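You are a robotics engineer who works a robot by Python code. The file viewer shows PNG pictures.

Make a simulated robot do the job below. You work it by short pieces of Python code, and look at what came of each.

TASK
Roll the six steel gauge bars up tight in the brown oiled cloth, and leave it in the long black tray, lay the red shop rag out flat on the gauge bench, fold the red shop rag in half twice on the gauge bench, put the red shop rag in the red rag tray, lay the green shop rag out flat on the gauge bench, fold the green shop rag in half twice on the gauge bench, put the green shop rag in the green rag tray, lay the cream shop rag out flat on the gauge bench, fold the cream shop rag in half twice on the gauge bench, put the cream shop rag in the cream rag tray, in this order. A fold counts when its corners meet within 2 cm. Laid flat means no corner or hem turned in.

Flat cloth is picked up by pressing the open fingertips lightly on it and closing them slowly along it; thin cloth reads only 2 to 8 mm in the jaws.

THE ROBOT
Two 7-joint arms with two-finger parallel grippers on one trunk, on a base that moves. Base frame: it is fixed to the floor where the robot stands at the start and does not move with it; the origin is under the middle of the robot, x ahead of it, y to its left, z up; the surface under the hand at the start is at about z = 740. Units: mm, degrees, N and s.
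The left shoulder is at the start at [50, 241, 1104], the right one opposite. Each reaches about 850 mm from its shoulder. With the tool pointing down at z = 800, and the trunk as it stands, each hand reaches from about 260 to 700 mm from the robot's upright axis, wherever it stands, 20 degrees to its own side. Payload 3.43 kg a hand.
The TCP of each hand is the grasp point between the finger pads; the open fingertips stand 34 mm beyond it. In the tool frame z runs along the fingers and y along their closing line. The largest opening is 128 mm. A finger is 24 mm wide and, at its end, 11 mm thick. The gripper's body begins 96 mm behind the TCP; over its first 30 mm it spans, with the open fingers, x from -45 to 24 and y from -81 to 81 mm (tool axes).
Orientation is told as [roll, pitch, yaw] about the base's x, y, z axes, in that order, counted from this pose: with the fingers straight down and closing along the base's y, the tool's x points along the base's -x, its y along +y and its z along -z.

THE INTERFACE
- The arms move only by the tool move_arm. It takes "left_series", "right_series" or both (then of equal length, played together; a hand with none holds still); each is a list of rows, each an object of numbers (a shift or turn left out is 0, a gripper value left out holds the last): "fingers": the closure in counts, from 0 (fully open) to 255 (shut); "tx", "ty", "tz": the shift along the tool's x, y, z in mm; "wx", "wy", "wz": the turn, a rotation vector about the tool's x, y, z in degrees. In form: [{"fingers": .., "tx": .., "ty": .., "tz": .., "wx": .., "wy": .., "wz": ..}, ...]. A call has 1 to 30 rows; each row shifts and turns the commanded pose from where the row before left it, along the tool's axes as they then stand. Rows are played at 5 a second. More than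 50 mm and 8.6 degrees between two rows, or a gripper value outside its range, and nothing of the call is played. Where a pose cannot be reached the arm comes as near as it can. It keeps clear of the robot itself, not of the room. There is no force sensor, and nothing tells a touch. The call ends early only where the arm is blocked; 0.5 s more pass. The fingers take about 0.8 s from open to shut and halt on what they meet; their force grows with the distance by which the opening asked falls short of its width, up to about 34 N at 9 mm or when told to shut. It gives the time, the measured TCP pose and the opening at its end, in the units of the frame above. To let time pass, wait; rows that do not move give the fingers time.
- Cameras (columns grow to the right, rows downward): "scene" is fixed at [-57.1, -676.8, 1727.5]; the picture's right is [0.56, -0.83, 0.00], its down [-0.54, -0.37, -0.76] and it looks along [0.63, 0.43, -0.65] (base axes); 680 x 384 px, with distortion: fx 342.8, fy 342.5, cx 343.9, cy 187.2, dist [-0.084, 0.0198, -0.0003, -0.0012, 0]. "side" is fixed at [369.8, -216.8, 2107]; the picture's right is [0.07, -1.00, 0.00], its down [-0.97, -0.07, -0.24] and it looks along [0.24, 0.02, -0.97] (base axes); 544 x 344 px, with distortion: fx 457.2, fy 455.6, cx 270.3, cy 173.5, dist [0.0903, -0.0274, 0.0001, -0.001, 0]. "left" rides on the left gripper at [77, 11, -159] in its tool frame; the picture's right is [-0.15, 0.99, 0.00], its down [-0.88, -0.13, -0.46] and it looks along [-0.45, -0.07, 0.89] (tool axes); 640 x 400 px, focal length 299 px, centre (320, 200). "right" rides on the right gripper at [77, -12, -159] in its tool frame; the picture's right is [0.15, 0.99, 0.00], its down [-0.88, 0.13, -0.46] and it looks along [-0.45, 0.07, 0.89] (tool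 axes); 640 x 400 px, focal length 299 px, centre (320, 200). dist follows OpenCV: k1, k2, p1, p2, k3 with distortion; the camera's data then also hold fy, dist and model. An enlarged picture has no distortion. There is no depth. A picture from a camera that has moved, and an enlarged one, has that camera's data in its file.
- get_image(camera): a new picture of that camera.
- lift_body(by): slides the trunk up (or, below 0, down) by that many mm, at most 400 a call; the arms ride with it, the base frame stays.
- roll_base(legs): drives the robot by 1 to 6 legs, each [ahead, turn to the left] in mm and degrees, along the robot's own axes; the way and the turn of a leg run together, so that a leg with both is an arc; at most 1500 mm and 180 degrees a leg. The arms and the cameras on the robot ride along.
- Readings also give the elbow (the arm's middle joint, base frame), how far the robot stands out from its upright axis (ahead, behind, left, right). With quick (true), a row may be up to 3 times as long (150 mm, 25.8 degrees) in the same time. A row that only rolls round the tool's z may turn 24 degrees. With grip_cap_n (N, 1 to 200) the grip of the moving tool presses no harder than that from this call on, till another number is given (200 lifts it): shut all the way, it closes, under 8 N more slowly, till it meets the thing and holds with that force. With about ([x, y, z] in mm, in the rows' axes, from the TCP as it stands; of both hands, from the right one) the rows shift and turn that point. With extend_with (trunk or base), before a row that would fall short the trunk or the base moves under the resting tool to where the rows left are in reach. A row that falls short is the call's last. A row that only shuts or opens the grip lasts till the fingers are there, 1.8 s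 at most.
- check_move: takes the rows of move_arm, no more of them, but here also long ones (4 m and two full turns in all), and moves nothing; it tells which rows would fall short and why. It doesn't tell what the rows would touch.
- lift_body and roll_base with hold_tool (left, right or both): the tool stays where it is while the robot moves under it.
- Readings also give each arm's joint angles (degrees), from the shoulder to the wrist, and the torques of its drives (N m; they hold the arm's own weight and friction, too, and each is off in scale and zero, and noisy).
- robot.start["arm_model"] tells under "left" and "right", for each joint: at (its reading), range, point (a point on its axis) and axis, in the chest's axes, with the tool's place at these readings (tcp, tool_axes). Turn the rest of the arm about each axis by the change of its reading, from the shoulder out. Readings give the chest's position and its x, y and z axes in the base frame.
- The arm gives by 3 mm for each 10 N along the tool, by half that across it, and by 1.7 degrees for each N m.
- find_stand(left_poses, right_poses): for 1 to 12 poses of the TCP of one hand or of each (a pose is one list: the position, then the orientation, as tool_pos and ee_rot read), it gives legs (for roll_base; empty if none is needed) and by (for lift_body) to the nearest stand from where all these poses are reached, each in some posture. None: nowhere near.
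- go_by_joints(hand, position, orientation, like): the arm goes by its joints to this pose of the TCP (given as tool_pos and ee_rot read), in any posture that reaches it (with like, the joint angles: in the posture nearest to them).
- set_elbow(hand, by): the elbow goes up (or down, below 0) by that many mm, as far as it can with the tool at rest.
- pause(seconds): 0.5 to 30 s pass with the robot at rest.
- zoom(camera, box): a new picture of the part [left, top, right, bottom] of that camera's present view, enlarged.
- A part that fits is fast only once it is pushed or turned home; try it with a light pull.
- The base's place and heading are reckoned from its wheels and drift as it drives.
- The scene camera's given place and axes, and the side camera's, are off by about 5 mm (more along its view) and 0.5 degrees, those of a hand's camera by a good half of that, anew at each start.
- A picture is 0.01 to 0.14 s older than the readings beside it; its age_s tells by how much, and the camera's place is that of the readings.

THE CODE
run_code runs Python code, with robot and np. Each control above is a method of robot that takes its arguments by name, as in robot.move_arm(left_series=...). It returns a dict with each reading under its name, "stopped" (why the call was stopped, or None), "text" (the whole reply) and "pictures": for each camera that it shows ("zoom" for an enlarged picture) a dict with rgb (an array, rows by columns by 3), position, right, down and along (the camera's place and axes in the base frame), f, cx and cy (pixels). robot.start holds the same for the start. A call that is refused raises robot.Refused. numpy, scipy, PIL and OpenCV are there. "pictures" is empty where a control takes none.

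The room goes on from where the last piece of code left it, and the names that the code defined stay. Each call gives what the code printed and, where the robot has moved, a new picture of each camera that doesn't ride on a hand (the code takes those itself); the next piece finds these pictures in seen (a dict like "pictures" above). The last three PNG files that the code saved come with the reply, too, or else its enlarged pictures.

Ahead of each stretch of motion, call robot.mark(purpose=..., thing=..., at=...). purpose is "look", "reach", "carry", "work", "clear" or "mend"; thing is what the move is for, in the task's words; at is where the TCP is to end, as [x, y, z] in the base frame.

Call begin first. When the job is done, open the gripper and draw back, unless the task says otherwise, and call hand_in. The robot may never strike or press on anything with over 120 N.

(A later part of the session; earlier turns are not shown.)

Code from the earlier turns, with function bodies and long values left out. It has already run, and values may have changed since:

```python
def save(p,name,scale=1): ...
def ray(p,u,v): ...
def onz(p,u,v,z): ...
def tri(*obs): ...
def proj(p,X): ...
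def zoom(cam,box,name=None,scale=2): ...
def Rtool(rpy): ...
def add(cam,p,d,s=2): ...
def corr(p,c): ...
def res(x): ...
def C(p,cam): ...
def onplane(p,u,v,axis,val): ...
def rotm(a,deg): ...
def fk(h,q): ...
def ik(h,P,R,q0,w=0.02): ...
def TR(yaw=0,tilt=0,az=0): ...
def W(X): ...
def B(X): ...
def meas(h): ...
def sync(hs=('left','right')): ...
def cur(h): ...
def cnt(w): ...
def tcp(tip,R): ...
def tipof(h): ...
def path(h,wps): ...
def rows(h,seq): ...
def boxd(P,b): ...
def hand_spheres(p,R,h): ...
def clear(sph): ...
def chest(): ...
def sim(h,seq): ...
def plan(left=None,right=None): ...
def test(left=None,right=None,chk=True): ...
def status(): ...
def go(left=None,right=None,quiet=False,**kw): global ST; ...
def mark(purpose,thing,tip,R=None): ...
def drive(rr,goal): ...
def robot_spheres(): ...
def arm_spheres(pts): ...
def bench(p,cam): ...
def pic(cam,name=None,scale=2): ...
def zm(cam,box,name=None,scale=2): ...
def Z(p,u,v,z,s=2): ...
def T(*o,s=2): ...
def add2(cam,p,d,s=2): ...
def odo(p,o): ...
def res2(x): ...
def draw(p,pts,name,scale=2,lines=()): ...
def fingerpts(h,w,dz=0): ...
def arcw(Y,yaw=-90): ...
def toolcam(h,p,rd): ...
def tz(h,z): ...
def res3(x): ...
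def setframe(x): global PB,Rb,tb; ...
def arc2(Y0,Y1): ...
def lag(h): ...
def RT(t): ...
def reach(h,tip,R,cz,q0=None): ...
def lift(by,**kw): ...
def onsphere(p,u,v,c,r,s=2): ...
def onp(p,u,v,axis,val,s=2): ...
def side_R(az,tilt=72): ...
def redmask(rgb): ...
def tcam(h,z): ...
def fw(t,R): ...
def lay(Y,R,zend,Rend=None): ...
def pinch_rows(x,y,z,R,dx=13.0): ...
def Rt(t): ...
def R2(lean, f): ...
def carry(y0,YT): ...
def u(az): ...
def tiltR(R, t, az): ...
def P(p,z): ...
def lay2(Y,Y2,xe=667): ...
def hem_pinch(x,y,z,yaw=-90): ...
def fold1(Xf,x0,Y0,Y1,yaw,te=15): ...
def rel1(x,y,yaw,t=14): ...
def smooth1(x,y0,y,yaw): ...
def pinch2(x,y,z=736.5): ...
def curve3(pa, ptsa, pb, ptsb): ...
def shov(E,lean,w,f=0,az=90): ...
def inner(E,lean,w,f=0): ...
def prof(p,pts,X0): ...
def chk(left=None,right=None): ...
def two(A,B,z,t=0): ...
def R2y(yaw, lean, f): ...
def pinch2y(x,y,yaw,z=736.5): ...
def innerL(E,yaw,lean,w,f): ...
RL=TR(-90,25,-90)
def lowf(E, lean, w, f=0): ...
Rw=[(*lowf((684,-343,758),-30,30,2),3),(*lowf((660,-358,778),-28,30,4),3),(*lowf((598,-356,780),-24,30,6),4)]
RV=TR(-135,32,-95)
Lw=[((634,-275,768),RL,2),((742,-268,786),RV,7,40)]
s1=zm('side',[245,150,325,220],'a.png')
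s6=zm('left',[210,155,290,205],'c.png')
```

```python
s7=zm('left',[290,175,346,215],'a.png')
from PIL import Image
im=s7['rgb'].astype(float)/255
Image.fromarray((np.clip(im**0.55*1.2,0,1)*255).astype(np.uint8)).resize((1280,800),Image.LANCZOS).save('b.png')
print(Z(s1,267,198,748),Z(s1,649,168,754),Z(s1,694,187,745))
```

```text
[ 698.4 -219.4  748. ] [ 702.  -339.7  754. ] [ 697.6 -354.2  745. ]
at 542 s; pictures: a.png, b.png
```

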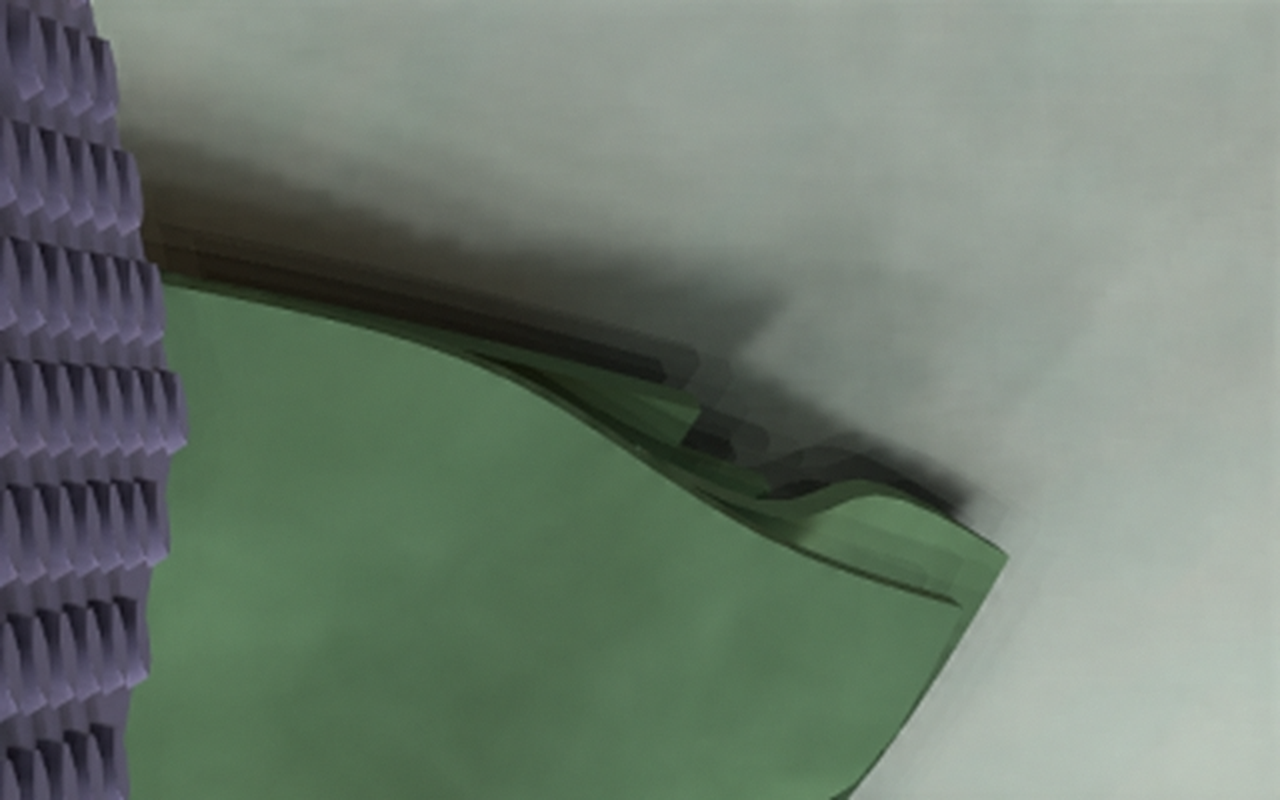

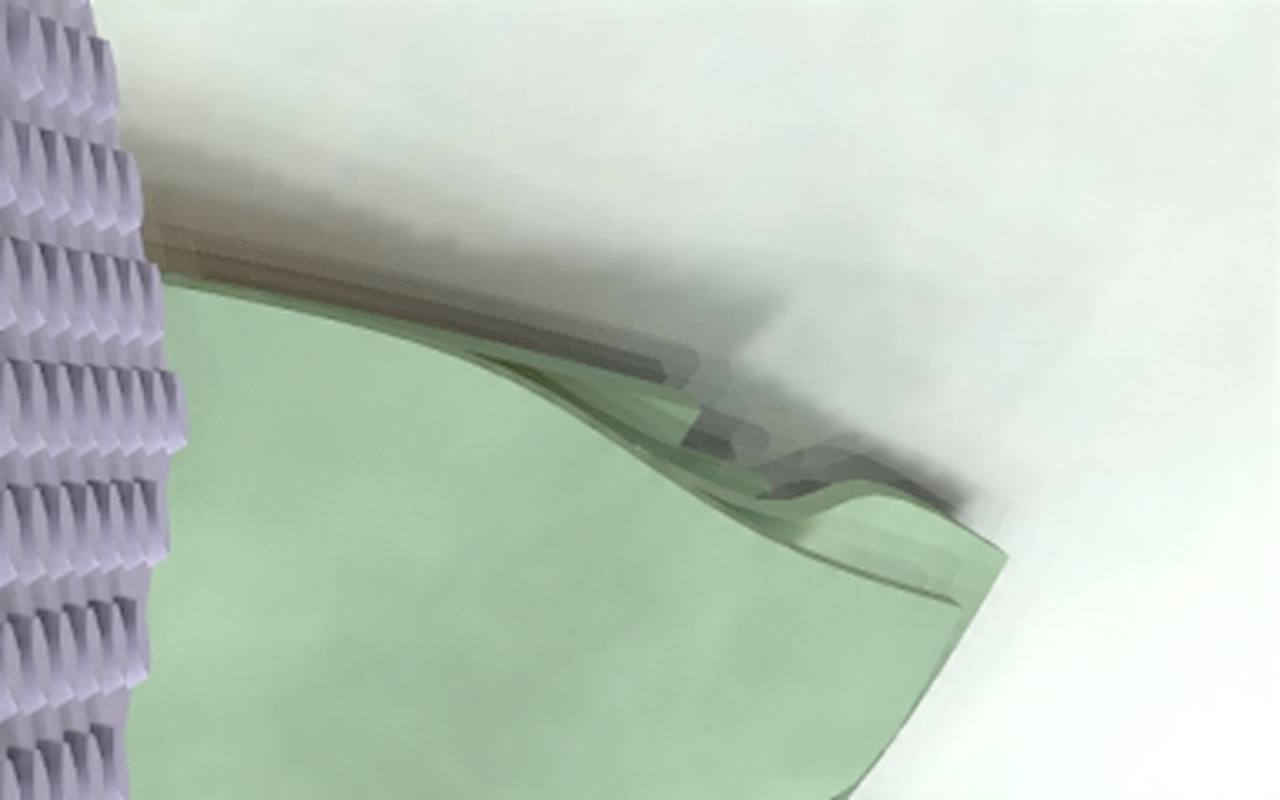

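```python
c3=T((s7,1008,555),(s1,694,187));c4=T((s7,960,605),(s1,649,168));print(c3,c4)
for z in (741,743,745): print(z,'A',Z(s7,702,404,z),'B',Z(s7,770,488,z),'ruck',Z(s7,865,485,z))
for nm,uv in dict(apex=(65,275),bot=(190,210),l1=(700,335),inner=(115,325),l2a=(230,300),l2b=(510,398),l2c=(680,385),top=(480,470),top2=(780,412)).items(): print(nm,onp(s6,*uv,0,699))
print(s7['position'] if 'position' in s7 else s7.keys())
```

```text
(array([ 696.8, -353.5,  744.3]), array([1.2, 1.2])) (array([ 700.6, -338.9,  755.6]), array([1.1, 1.1]))
741 A [ 697.1 -330.6  741. ] B [ 693.6 -338.6  741. ] ruck [ 695.4 -344.   741. ]
743 A [ 698.4 -328.4  743. ] B [ 694.9 -336.3  743. ] ruck [ 696.7 -341.6  743. ]
745 A [ 699.7 -326.1  745. ] B [ 696.2 -334.   745. ] ruck [ 698.  -339.2  745. ]
apex [ 699.  -214.8  757.1]
bot [ 699.  -222.2  749.4]
l1 [ 699.  -249.8  746.8]
inner [ 699.  -216.6  759.6]
l2a [ 699.  -222.9  755.4]
l2b [ 699.  -236.6  756.6]
l2c [ 699.  -247.2  751.5]
top [ 699.  -233.5  762.7]
top2 [ 699.  -253.1  751.2]
[ 812.  -129.   921.4]
at 542 s; pictures: none, as the robot has not moved
```

```python
def twoT(A,B,z,t): # left: contact edges at A (far) and B (near), fingers tipped by t toward the right
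    A=np.array(A,float);B=np.array(B,float);d=A-B;a=np.degrees(np.arctan2(d[1],d[0]));C=(A+B)/2
    C=C+12*np.cos(np.radians(t))*np.array([np.sin(np.radians(a)),-np.cos(np.radians(a))])
    return ((C[0],C[1],z),TR(a-90,t,a-90))
Lw=[(*twoT((683,-253),(592,-260),772,38),9,80),(*twoT((683,-253),(592,-260),749.2,38),4),(*twoT((683,-243),(592,-249),749.2,38),4),(*twoT((682,-260),(591,-247),749.2,38),5)]
Rw=[(*lowf((655,-352,772),-13,40,6),5,40),(*lowf((685,-348.5,758),-4,40,1),4),(*lowf((685,-348,739.8),-4,40,1),4),(*lowf((685,-338,739.8),-4,40,1),4),(*lowf((685,-338,739.8),-4.5,26,1),5,26)]
test(Lw,Rw)
```

```text
sim left ik err 0.0 clearance (24, 'shelf', 24, 0) q end [ 54.  26. -76.  77.  92. -58. -60.] j4 52.0 89.0 |j6| 66.0 |j7| 99.0
 sim right ik err 0.0 clearance (26, 'shelf', 8, 4) q end [  60.   19.  -74.   73. -116.   82. -130.] j4 73.0 107.0 |j6| 85.0 |j7| 130.0
  left 22 rows, max step 16.3 mm 5.4 deg
  right 22 rows, max step 13.9 mm 2.6 deg
  hand-hand gap (47, 21)
   every row is in reach
at 542 s; pictures: scene, side
```

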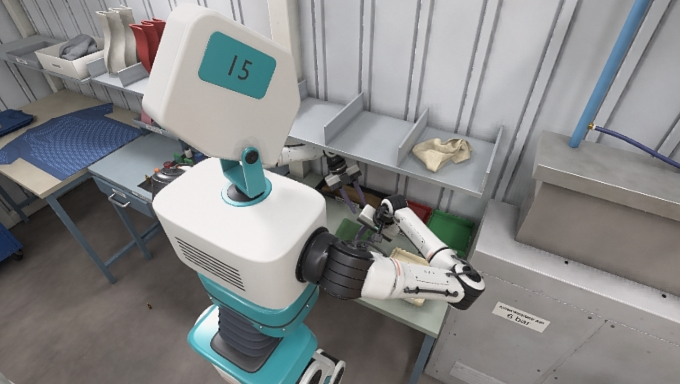

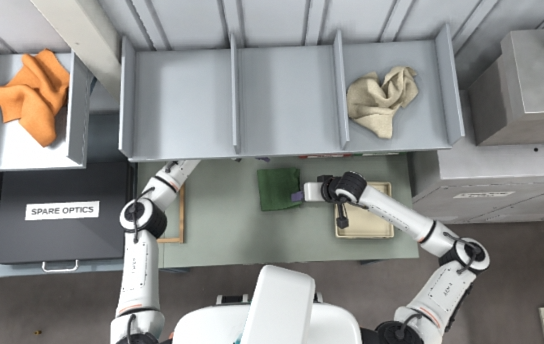

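```python
Lw=[(*twoT((683,-253),(592,-260),777,38),9,80),(*twoT((683,-253),(592,-260),749.2,38),4),(*twoT((683,-243),(592,-249),749.2,38),4),(*twoT((682,-260),(591,-247),749.2,38),4),(None,None,1)]
Rw=[(*lowf((655,-352,772),-13,40,6),5,40),(*lowf((685,-348.5,758),-4,40,1),4),(*lowf((685,-348,739.8),-4,40,1),4),(*lowf((685,-338,739.8),-4,40,1),4,[40,40,40,36.5]),(*lowf((685,-338,739.8),-4.5,26,1),4,[33,29.5,26,26]),(None,None,1)]
mark('mend','green shop rag: square the inner corners',*lowf((685,-338,739.8),-4.5,26,1))
go(Lw,Rw)
s4=pic('right','a.png');s5=pic('left','b.png')
s2=zm('scene',[330,205,390,250],'c.png')
```

```text
t 546.0
left tip [ 636.1 -262.7  751.4] err [0.8 0.1 2.3] 0.4deg w 80.0 elbow [ 459.  122. 1024.] q [ 56.  27. -78.  78.  94. -56. -59.]
right tip [ 684.9 -323.1  743.2] err [-0.1  2.   2.3] 0.1deg w 25.8 elbow [ 483. -565. 1041.] q [  61.   19.  -75.   74. -116.   83. -129.]
at 546 s; pictures: scene, side, a.png, b.png, c.png
```

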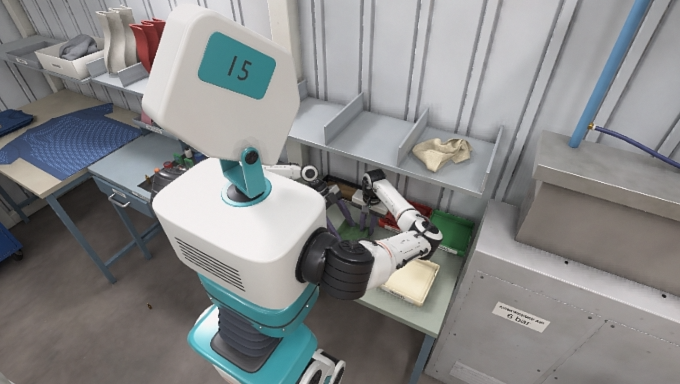

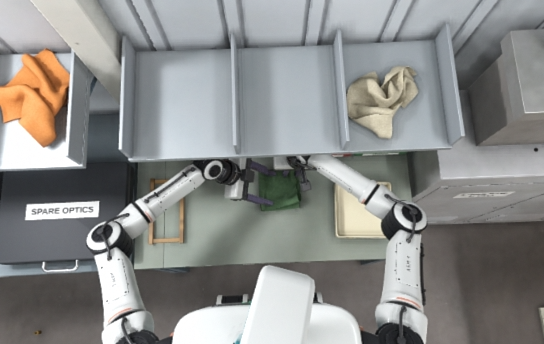

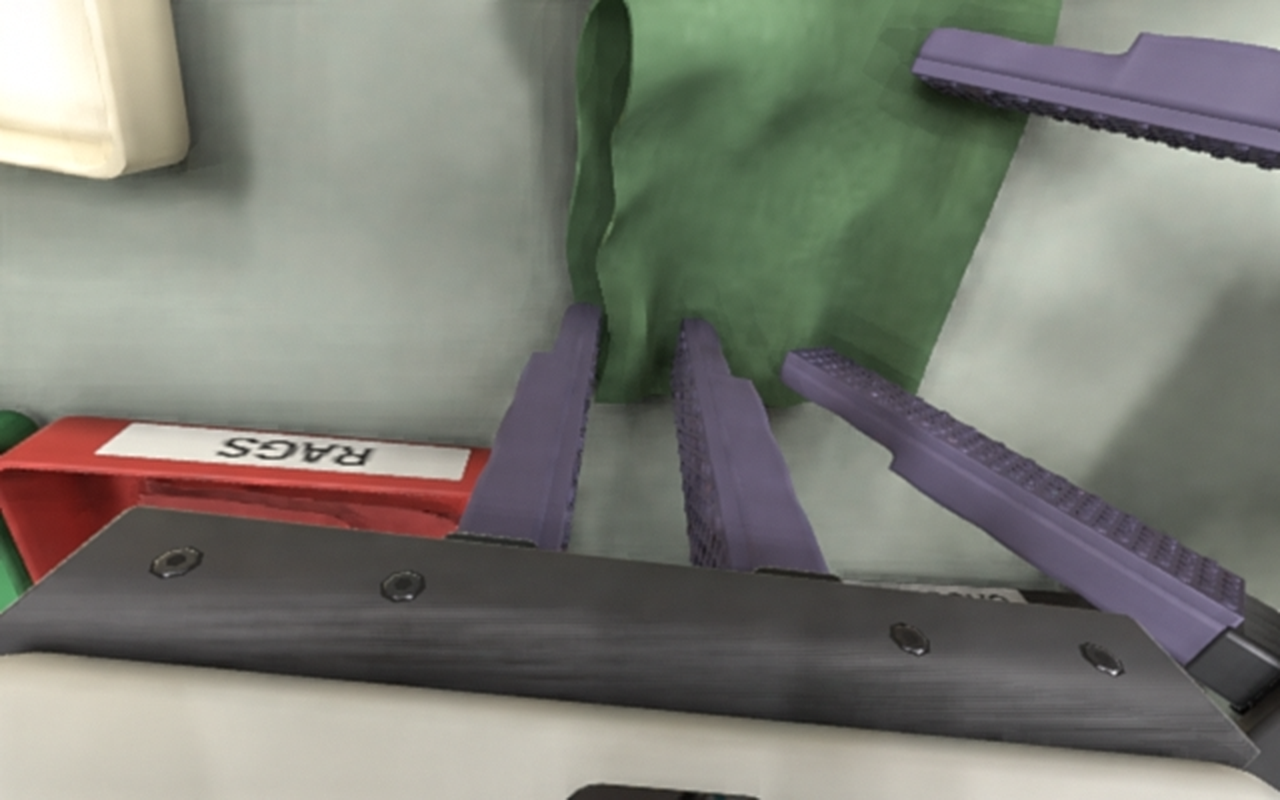

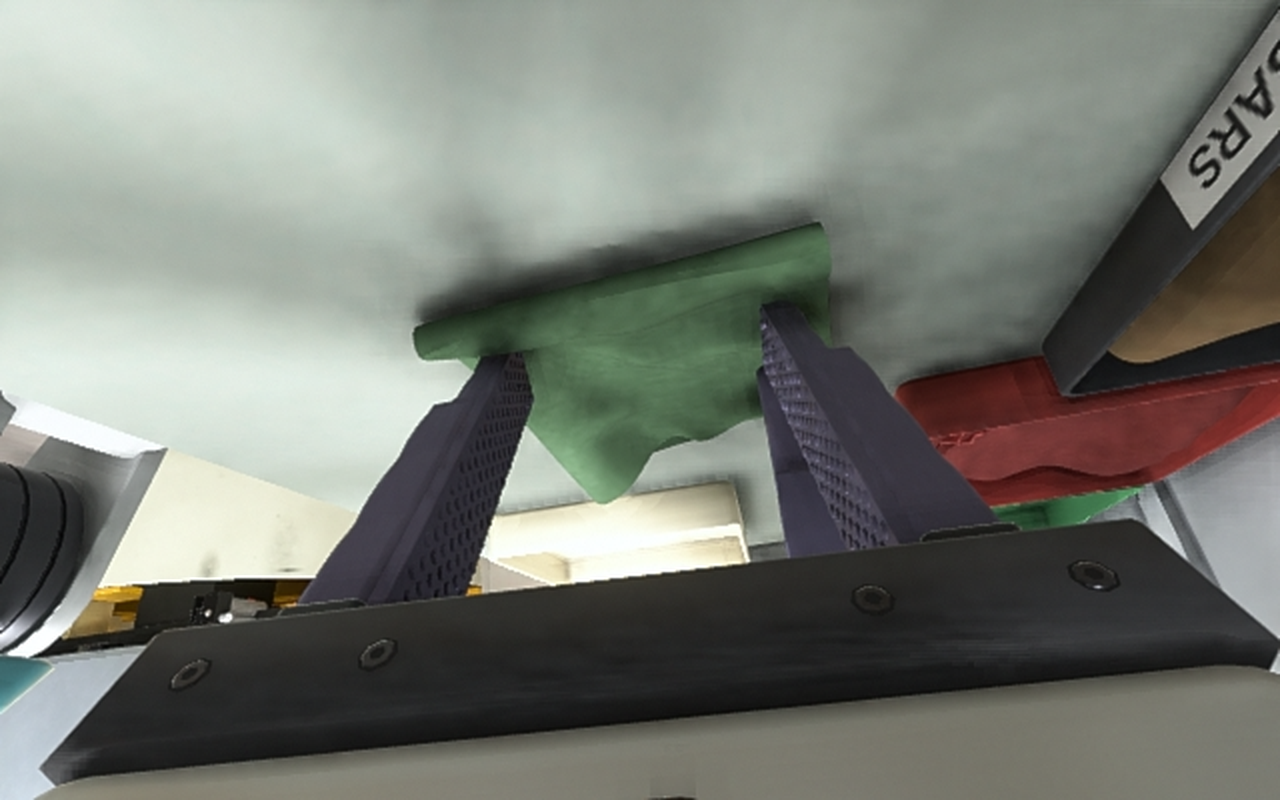

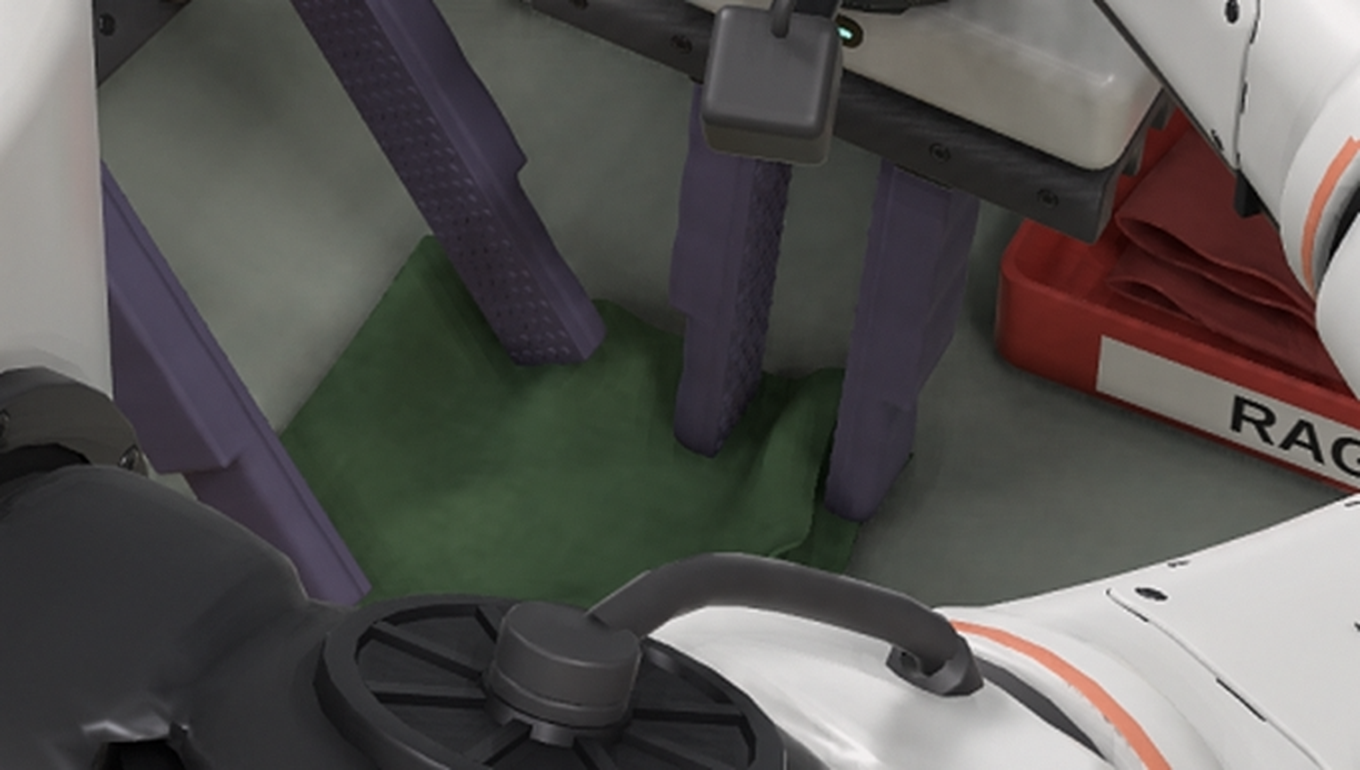

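```python
Lw=[(*twoT((682,-228),(591,-240),748.6,38),7),(*twoT((682,-226),(591,-239),747,38),2)]
Rw=[(*lowf((685,-339,738.8),-4,26,1),2),(None,None,7)]
test(Lw,Rw,chk=False)
mark('work','green shop rag: crease the second fold',*twoT((682,-226),(591,-239),747,38))
go(Lw,Rw)
s4=pic('right','a.png');s5=pic('left','b.png')
s2=zm('scene',[330,205,390,250],'c.png')
```

```text
sim left ik err 0.0 clearance (86, 'shelf', 26, 0) q end [ 53.  34. -80.  90.  81. -46. -36.] j4 79.0 90.0 |j6| 55.0 |j7| 57.0
 sim right ik err 0.0 clearance (43, 'shelf', 26, 0) q end [  61.   19.  -75.   73. -116.   82. -129.] j4 73.0 73.0 |j6| 82.0 |j7| 129.0
  left 9 rows, max step 3.6 mm 2.2 deg
  right 9 rows, max step 0.7 mm 0.2 deg
  hand-hand gap (51, 0)
t 548.1
left tip [ 637.2 -243.3  751.8] err [-0.6 -1.3  4.7] 0.7deg w 80.0 elbow [ 441.  161. 1030.] q [ 55.  35. -81.  91.  82. -46. -35.]
right tip [ 684.7 -322.7  743.3] err [-0.5  3.1  3.5] 0.6deg w 25.9 elbow [ 481. -563. 1037.] q [  61.   19.  -75.   74. -116.   82. -129.]
at 548 s; pictures: scene, side, a.png, b.png, c.png
```

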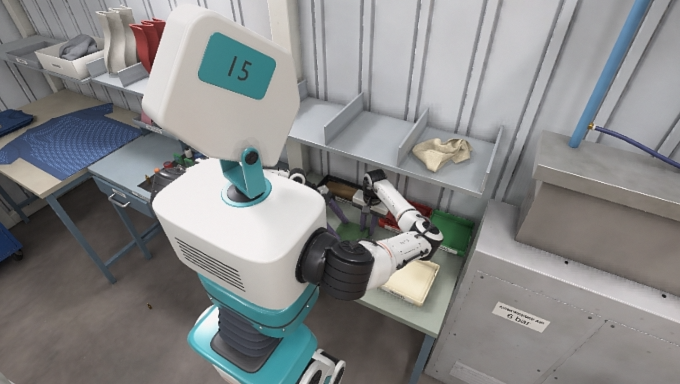

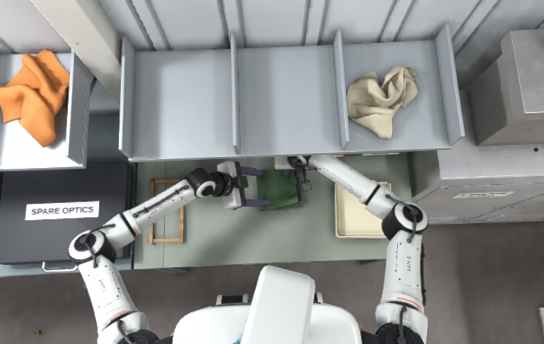

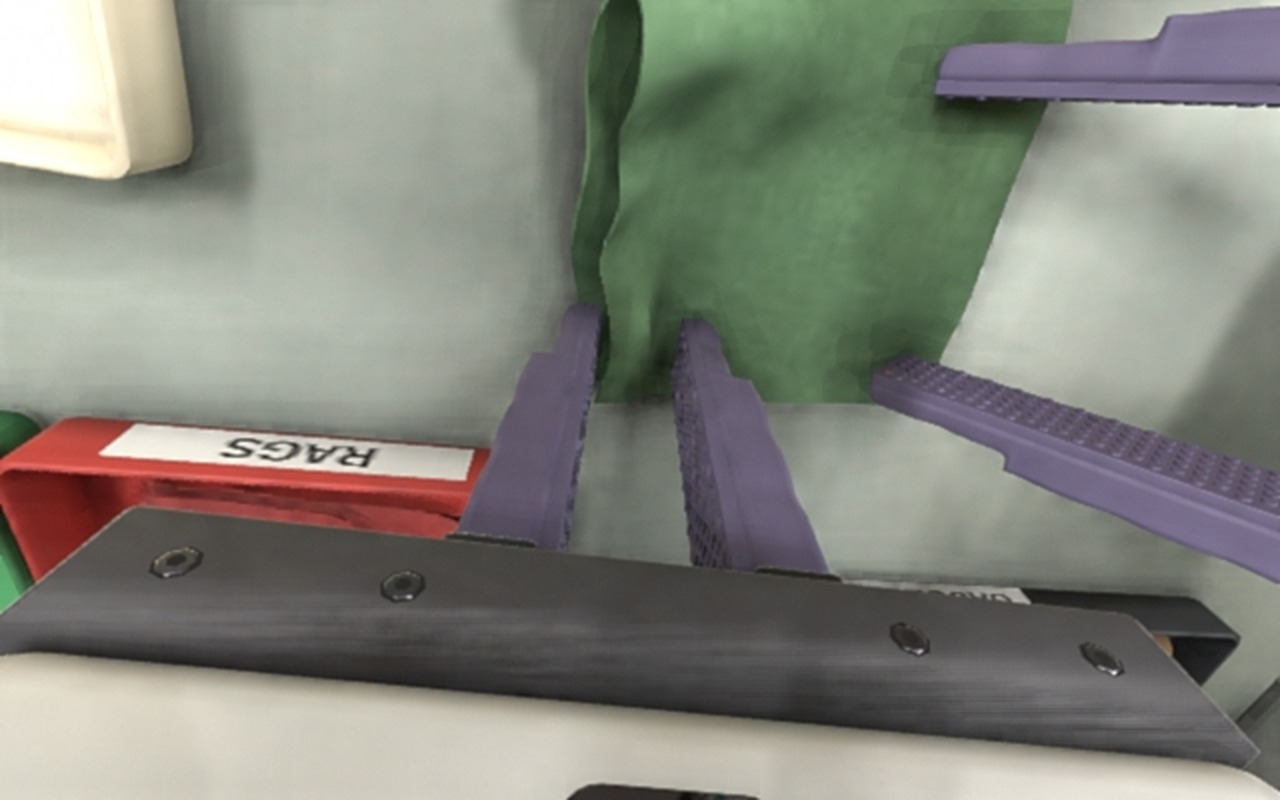

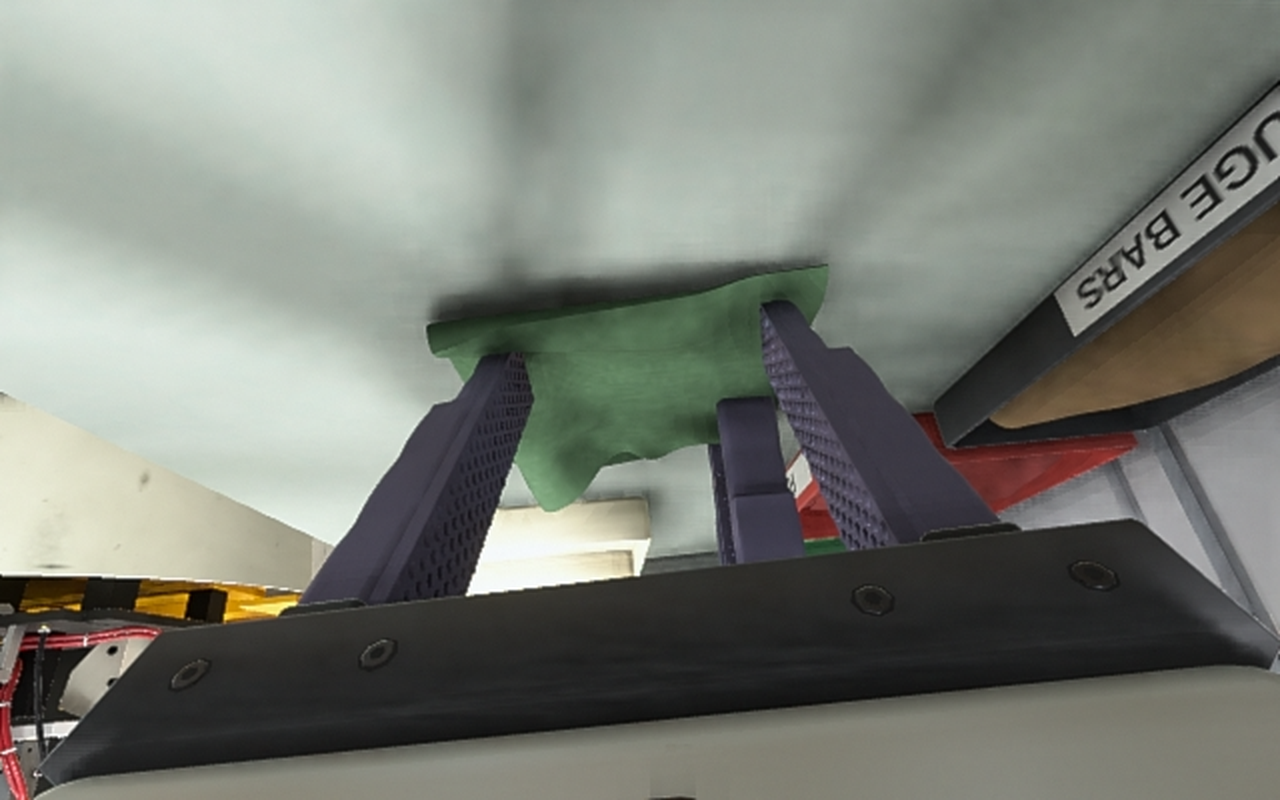

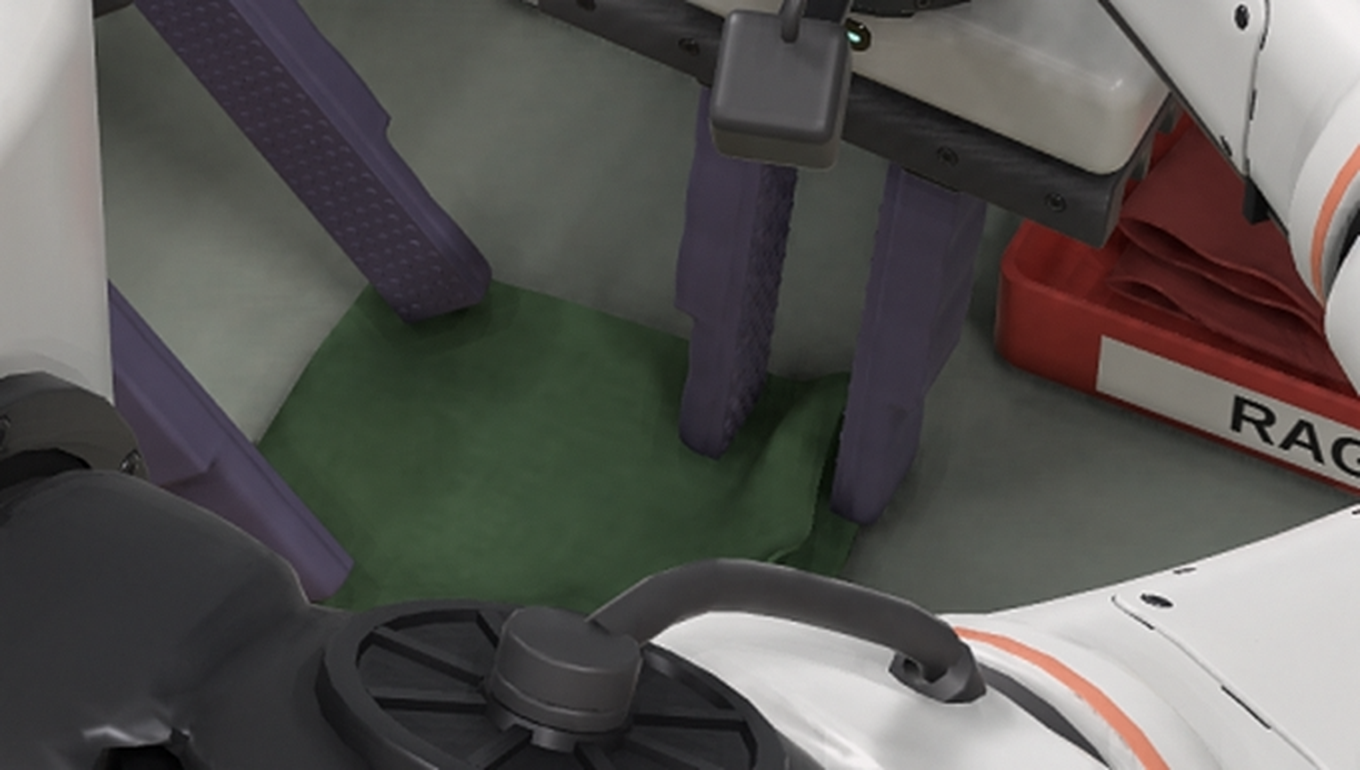

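```python
Rw=[(*lowf((685,-343,764),-6,30,2),3,30),(*lowf((610,-385,778),-24,24,8),6,24)]
test(None,Rw,chk=False)
mark('reach','green shop rag: raised near corner',*lowf((610,-385,778),-24,24,8))
go(None,Rw)
s1=zm('side',[245,150,325,220],'a.png')
s4=pic('right','b.png')
s5=zm('left',[200,120,440,270],'c.png')
```

```text
sim right ik err 0.0 clearance (24, 'shelf', 27, 2) q end [  47.   50.  -65.  108. -108.   65. -132.] j4 75.0 108.0 |j6| 83.0 |j7| 132.0
  right 9 rows, max step 21.9 mm 3.2 deg
  hand-hand gap (78, 0)
t 550.3
left tip [ 639.6 -241.7  751.4] err [1.6 0.2 4.4] 0.3deg w 79.9 elbow [ 441.  161. 1030.] q [ 55.  35. -81.  91.  82. -45. -35.]
right tip [ 609.4 -374.3  783.9] err [ 0.1 -0.   1.2] 0.6deg w 23.3 elbow [ 377. -706. 1040.] q [  46.   50.  -64.  108. -109.   66. -131.]
at 550 s; pictures: scene, side, a.png, b.png, c.png
```

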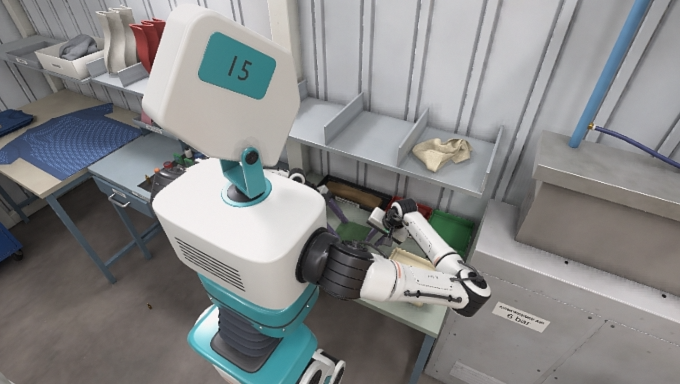

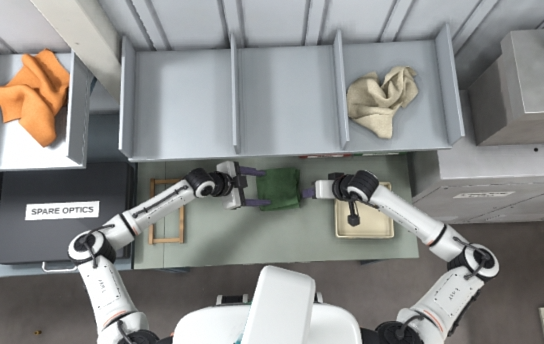

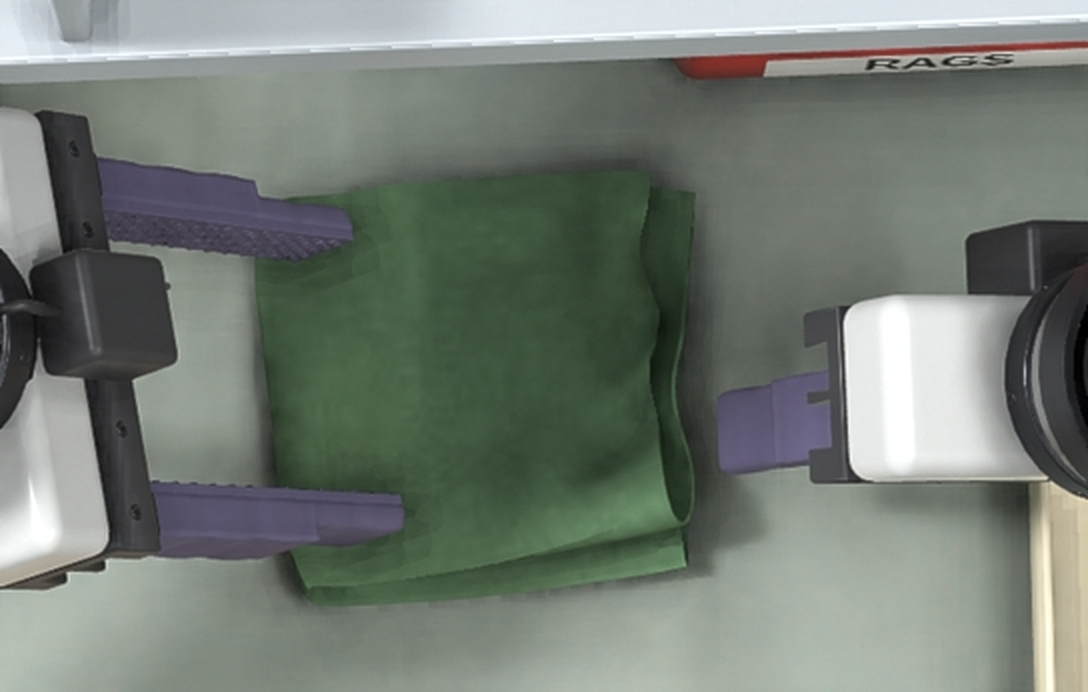

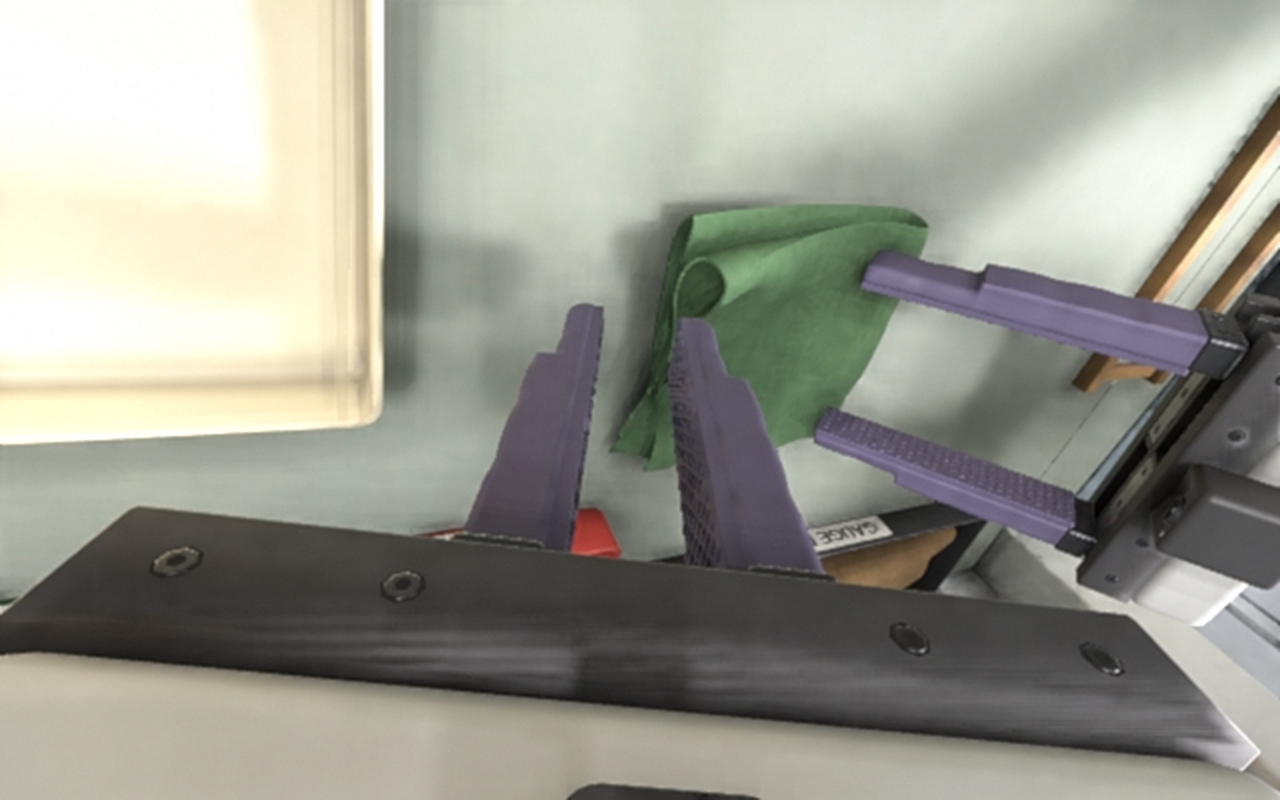

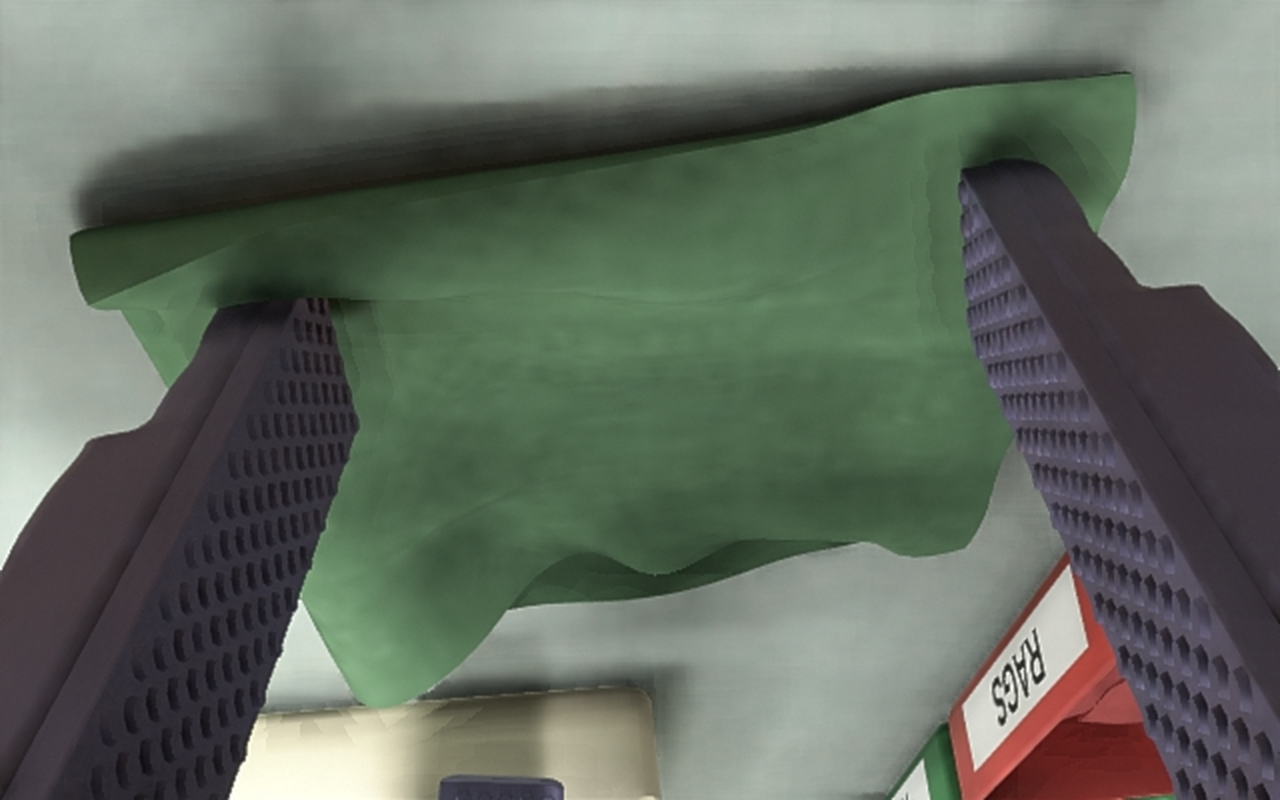

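```python
print('near up',T((s1,680,525),(s4,705,258)),'low',T((s1,686,567),(s4,688,214)),'c3',T((s1,695,192),(s4,612,450)),'c4',T((s1,649,174),(s4,646,471)))
Rw=[(*lowf((598,-329,782),-16,24,3),4),(*lowf((593,-331,762),-12,24,2),3),(*lowf((587,-333,742.5),-12,24,2),4),(None,None,1),(*lowf((587,-336,768),-16,24,4),3),(*lowf((600,-395,785),-26,24,8),5)]
Lw=[(None,None,11),(*twoT((682,-222),(591,-235),775,38),2),((742,-268,786),RV,7,40)]
test(Lw,Rw)
```

```text
near up (array([ 586.2, -342.9,  763. ]), array([0.2, 0.2])) low (array([ 575.8, -345.1,  747.2]), array([0.3, 0.3])) c3 (array([ 695.6, -353.5,  742.5]), array([1.4, 1.4])) c4 (array([ 699.3, -339.1,  755.3]), array([0.6, 0.6]))
 sim left ik err 0.0 clearance (16, 'shelf', 24, 19) q end [  67.   10.  -76.   48.   96.  -67. -107.] j4 48.0 94.0 |j6| 67.0 |j7| 107.0
 sim right ik err 0.0 clearance (38, 'shelf', 8, 3) q end [  45.   54.  -63.  110. -105.   64. -135.] j4 102.0 110.0 |j6| 81.0 |j7| 135.0
  left 20 rows, max step 22.8 mm 7.4 deg
  right 20 rows, max step 20.3 mm 2.4 deg
  hand-hand gap (82, 11)
   every row is in reach
at 550 s; pictures: scene, side
```

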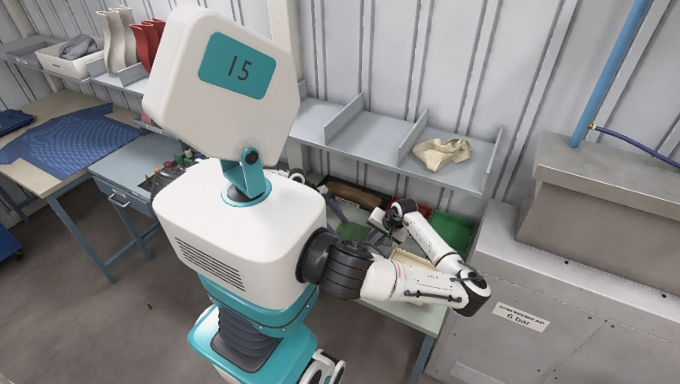

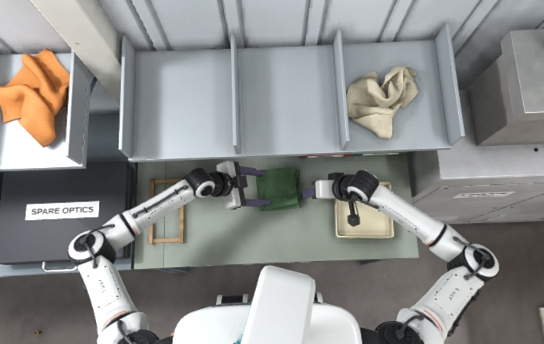

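```python
mark('work','green shop rag: press the near corner flat',*lowf((587,-333,742.5),-12,24,2))
go(Lw,Rw)
s1=zm('side',[245,150,325,220],'a.png')
s5=zm('left',[190,140,370,250],'b.png')
s7=zm('left',[290,175,346,215])
def bright(p,name,g=.55):
    im=p['rgb'].astype(float)/255
    Image.fromarray((np.clip(im**g*1.2,0,1)*255).astype(np.uint8)).resize((im.shape[1]*2,im.shape[0]*2),Image.LANCZOS).save(name)
bright(s7,'c.png')
```

```text
t 554.9
left tip [ 742.  -267.7  786.7] err [0.  0.  0.8] 0.5deg w 39.9 elbow [ 507.   37. 1064.] q [  67.   10.  -75.   48.   95.  -67. -106.]
right tip [ 599.2 -383.5  791.3] err [0.  0.9 1.2] 0.5deg w 23.3 elbow [ 361. -722. 1047.] q [  46.   54.  -64.  111. -106.   64. -133.]
at 555 s; pictures: scene, side, a.png, b.png, c.png
```

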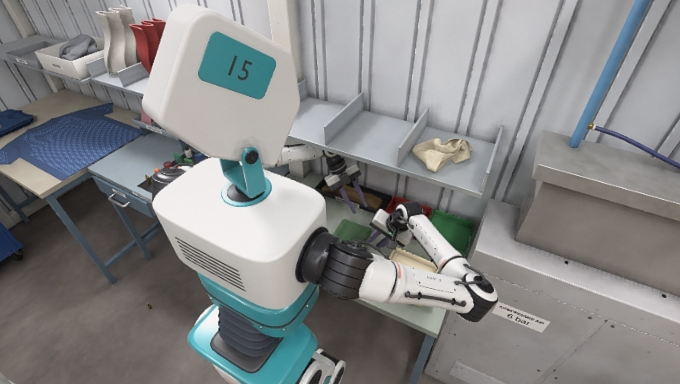

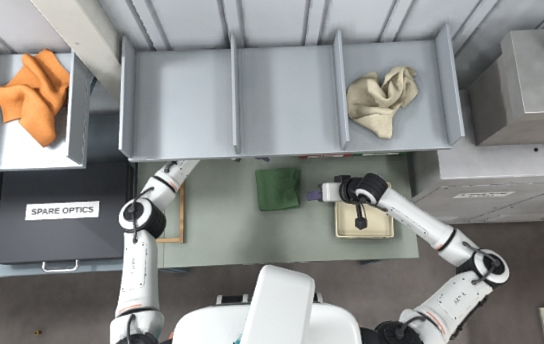

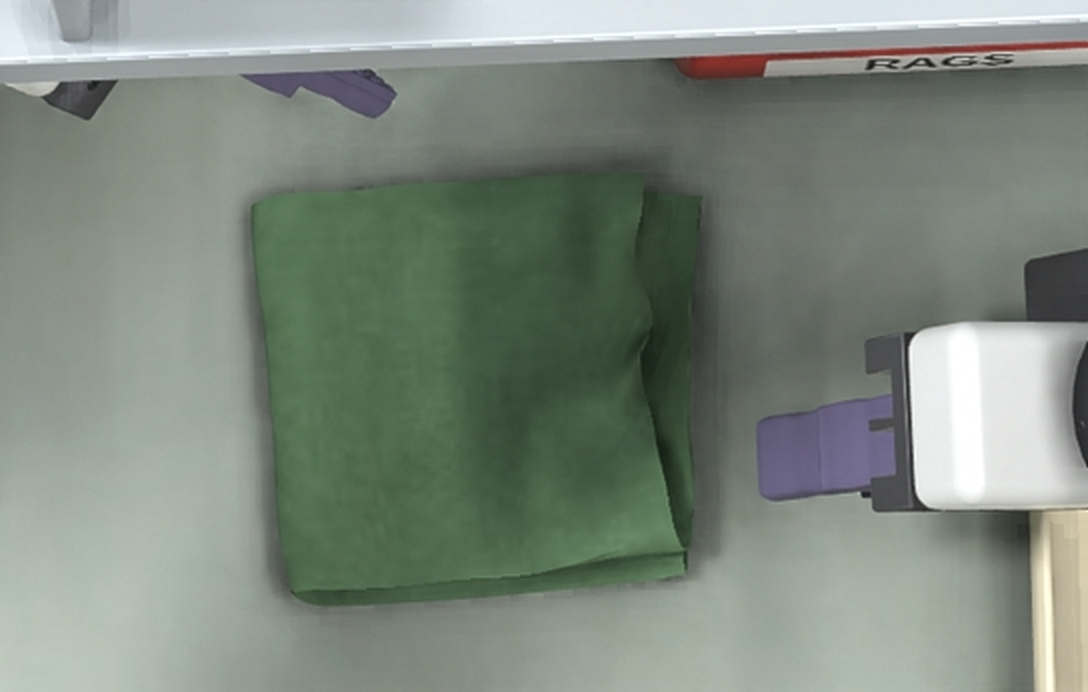

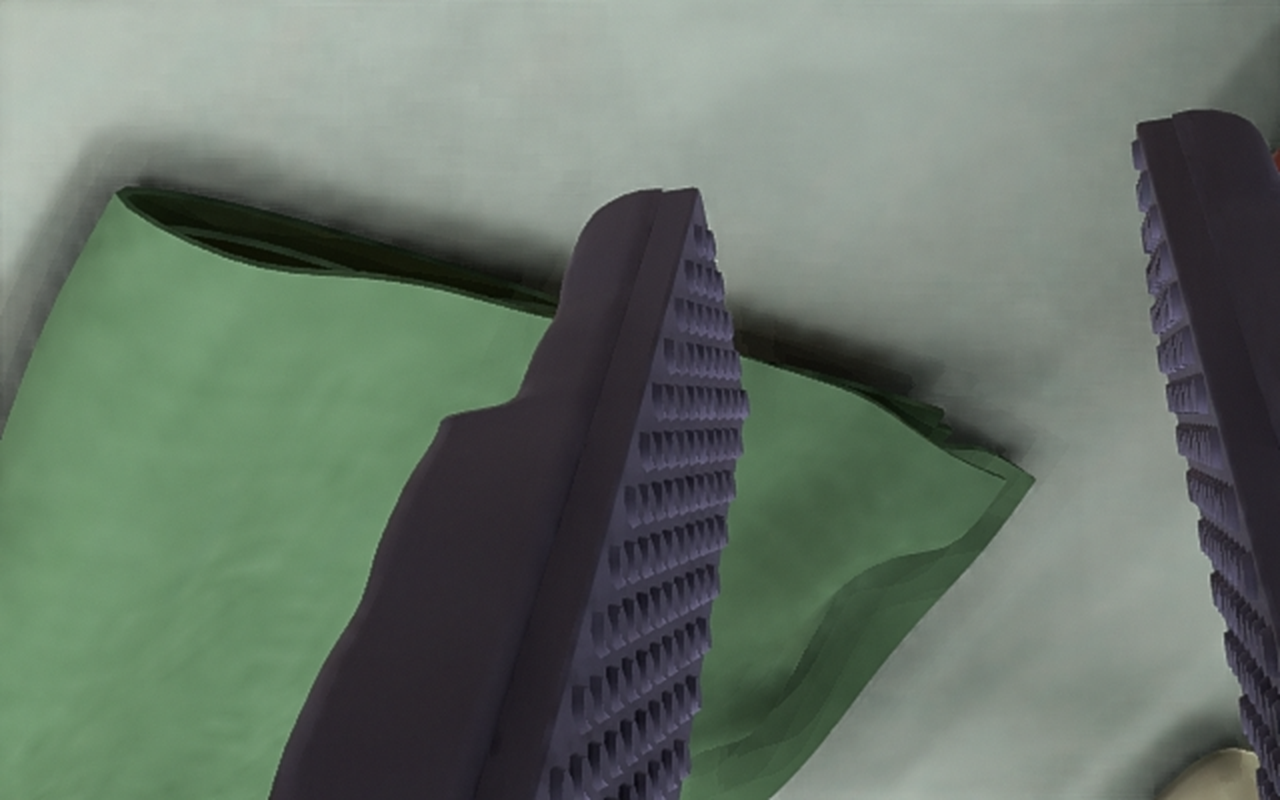

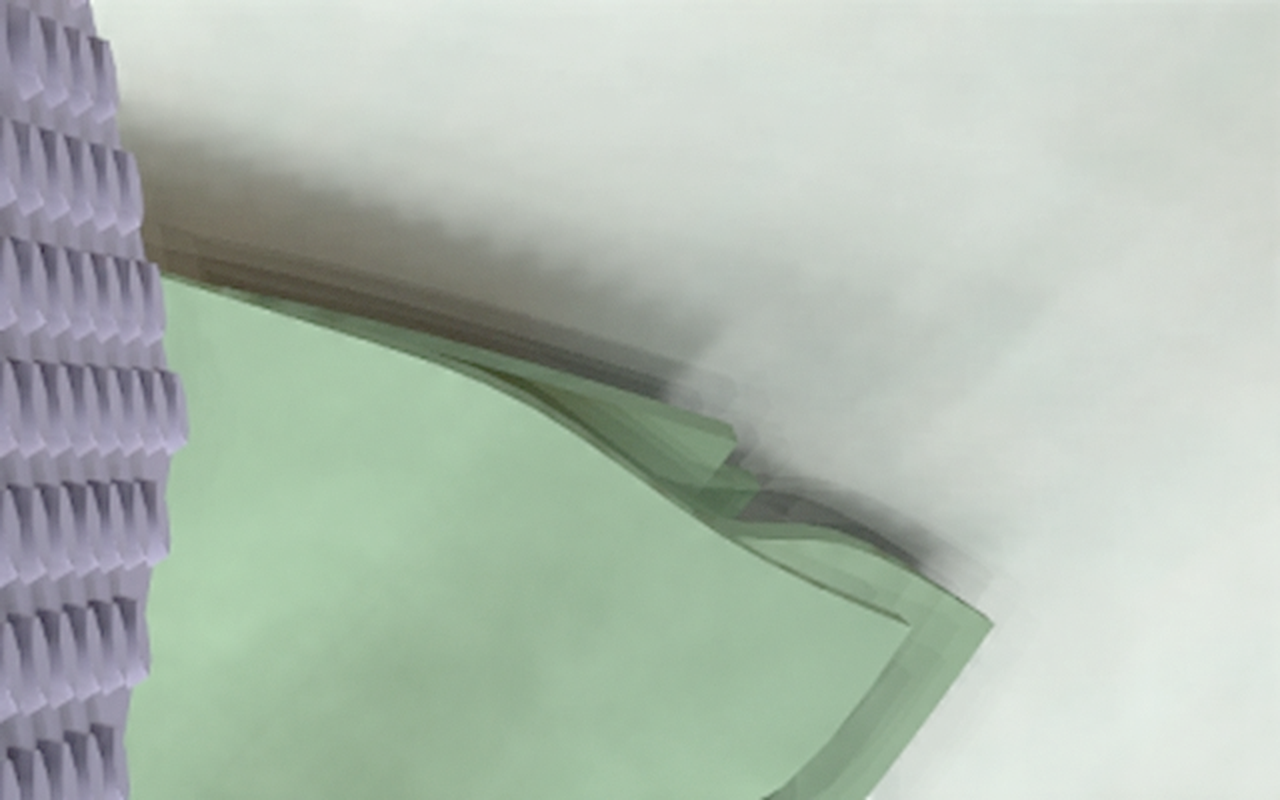

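```python
c3=T((s7,993,625),(s1,701,197));c4=T((s7,910,626),(s1,644,176));print(c3,c4)
for z in (741,743,745): print(z,'A',Z(s7,738,436,z),'B',Z(s7,765,483,z))
s6=zm('left',[200,155,280,200]);bright(s6,'a.png')
print(Z(s1,252,208,745),Z(s1,292,592,750),Z(s1,684,550,750),Z(s1,685,573,743))
s4=zm('right',[300,80,480,240],'b.png')
```

```text
(array([ 692.7, -355.3,  747.2]), array([1.2, 1.2])) (array([ 697.9, -337.3,  757.1]), array([0.9, 0.9]))
741 A [ 694.4 -336.4  741. ] B [ 692.2 -340.3  741. ]
743 A [ 695.7 -334.1  743. ] B [ 693.5 -338.   743. ]
745 A [ 697.  -331.8  745. ] B [ 694.9 -335.7  745. ]
[ 696.1 -214.5  745. ] [ 572.3 -223.4  750. ] [ 580.9 -344.6  750. ] [ 574.9 -345.   743. ]
at 555 s; pictures: a.png, b.png
```

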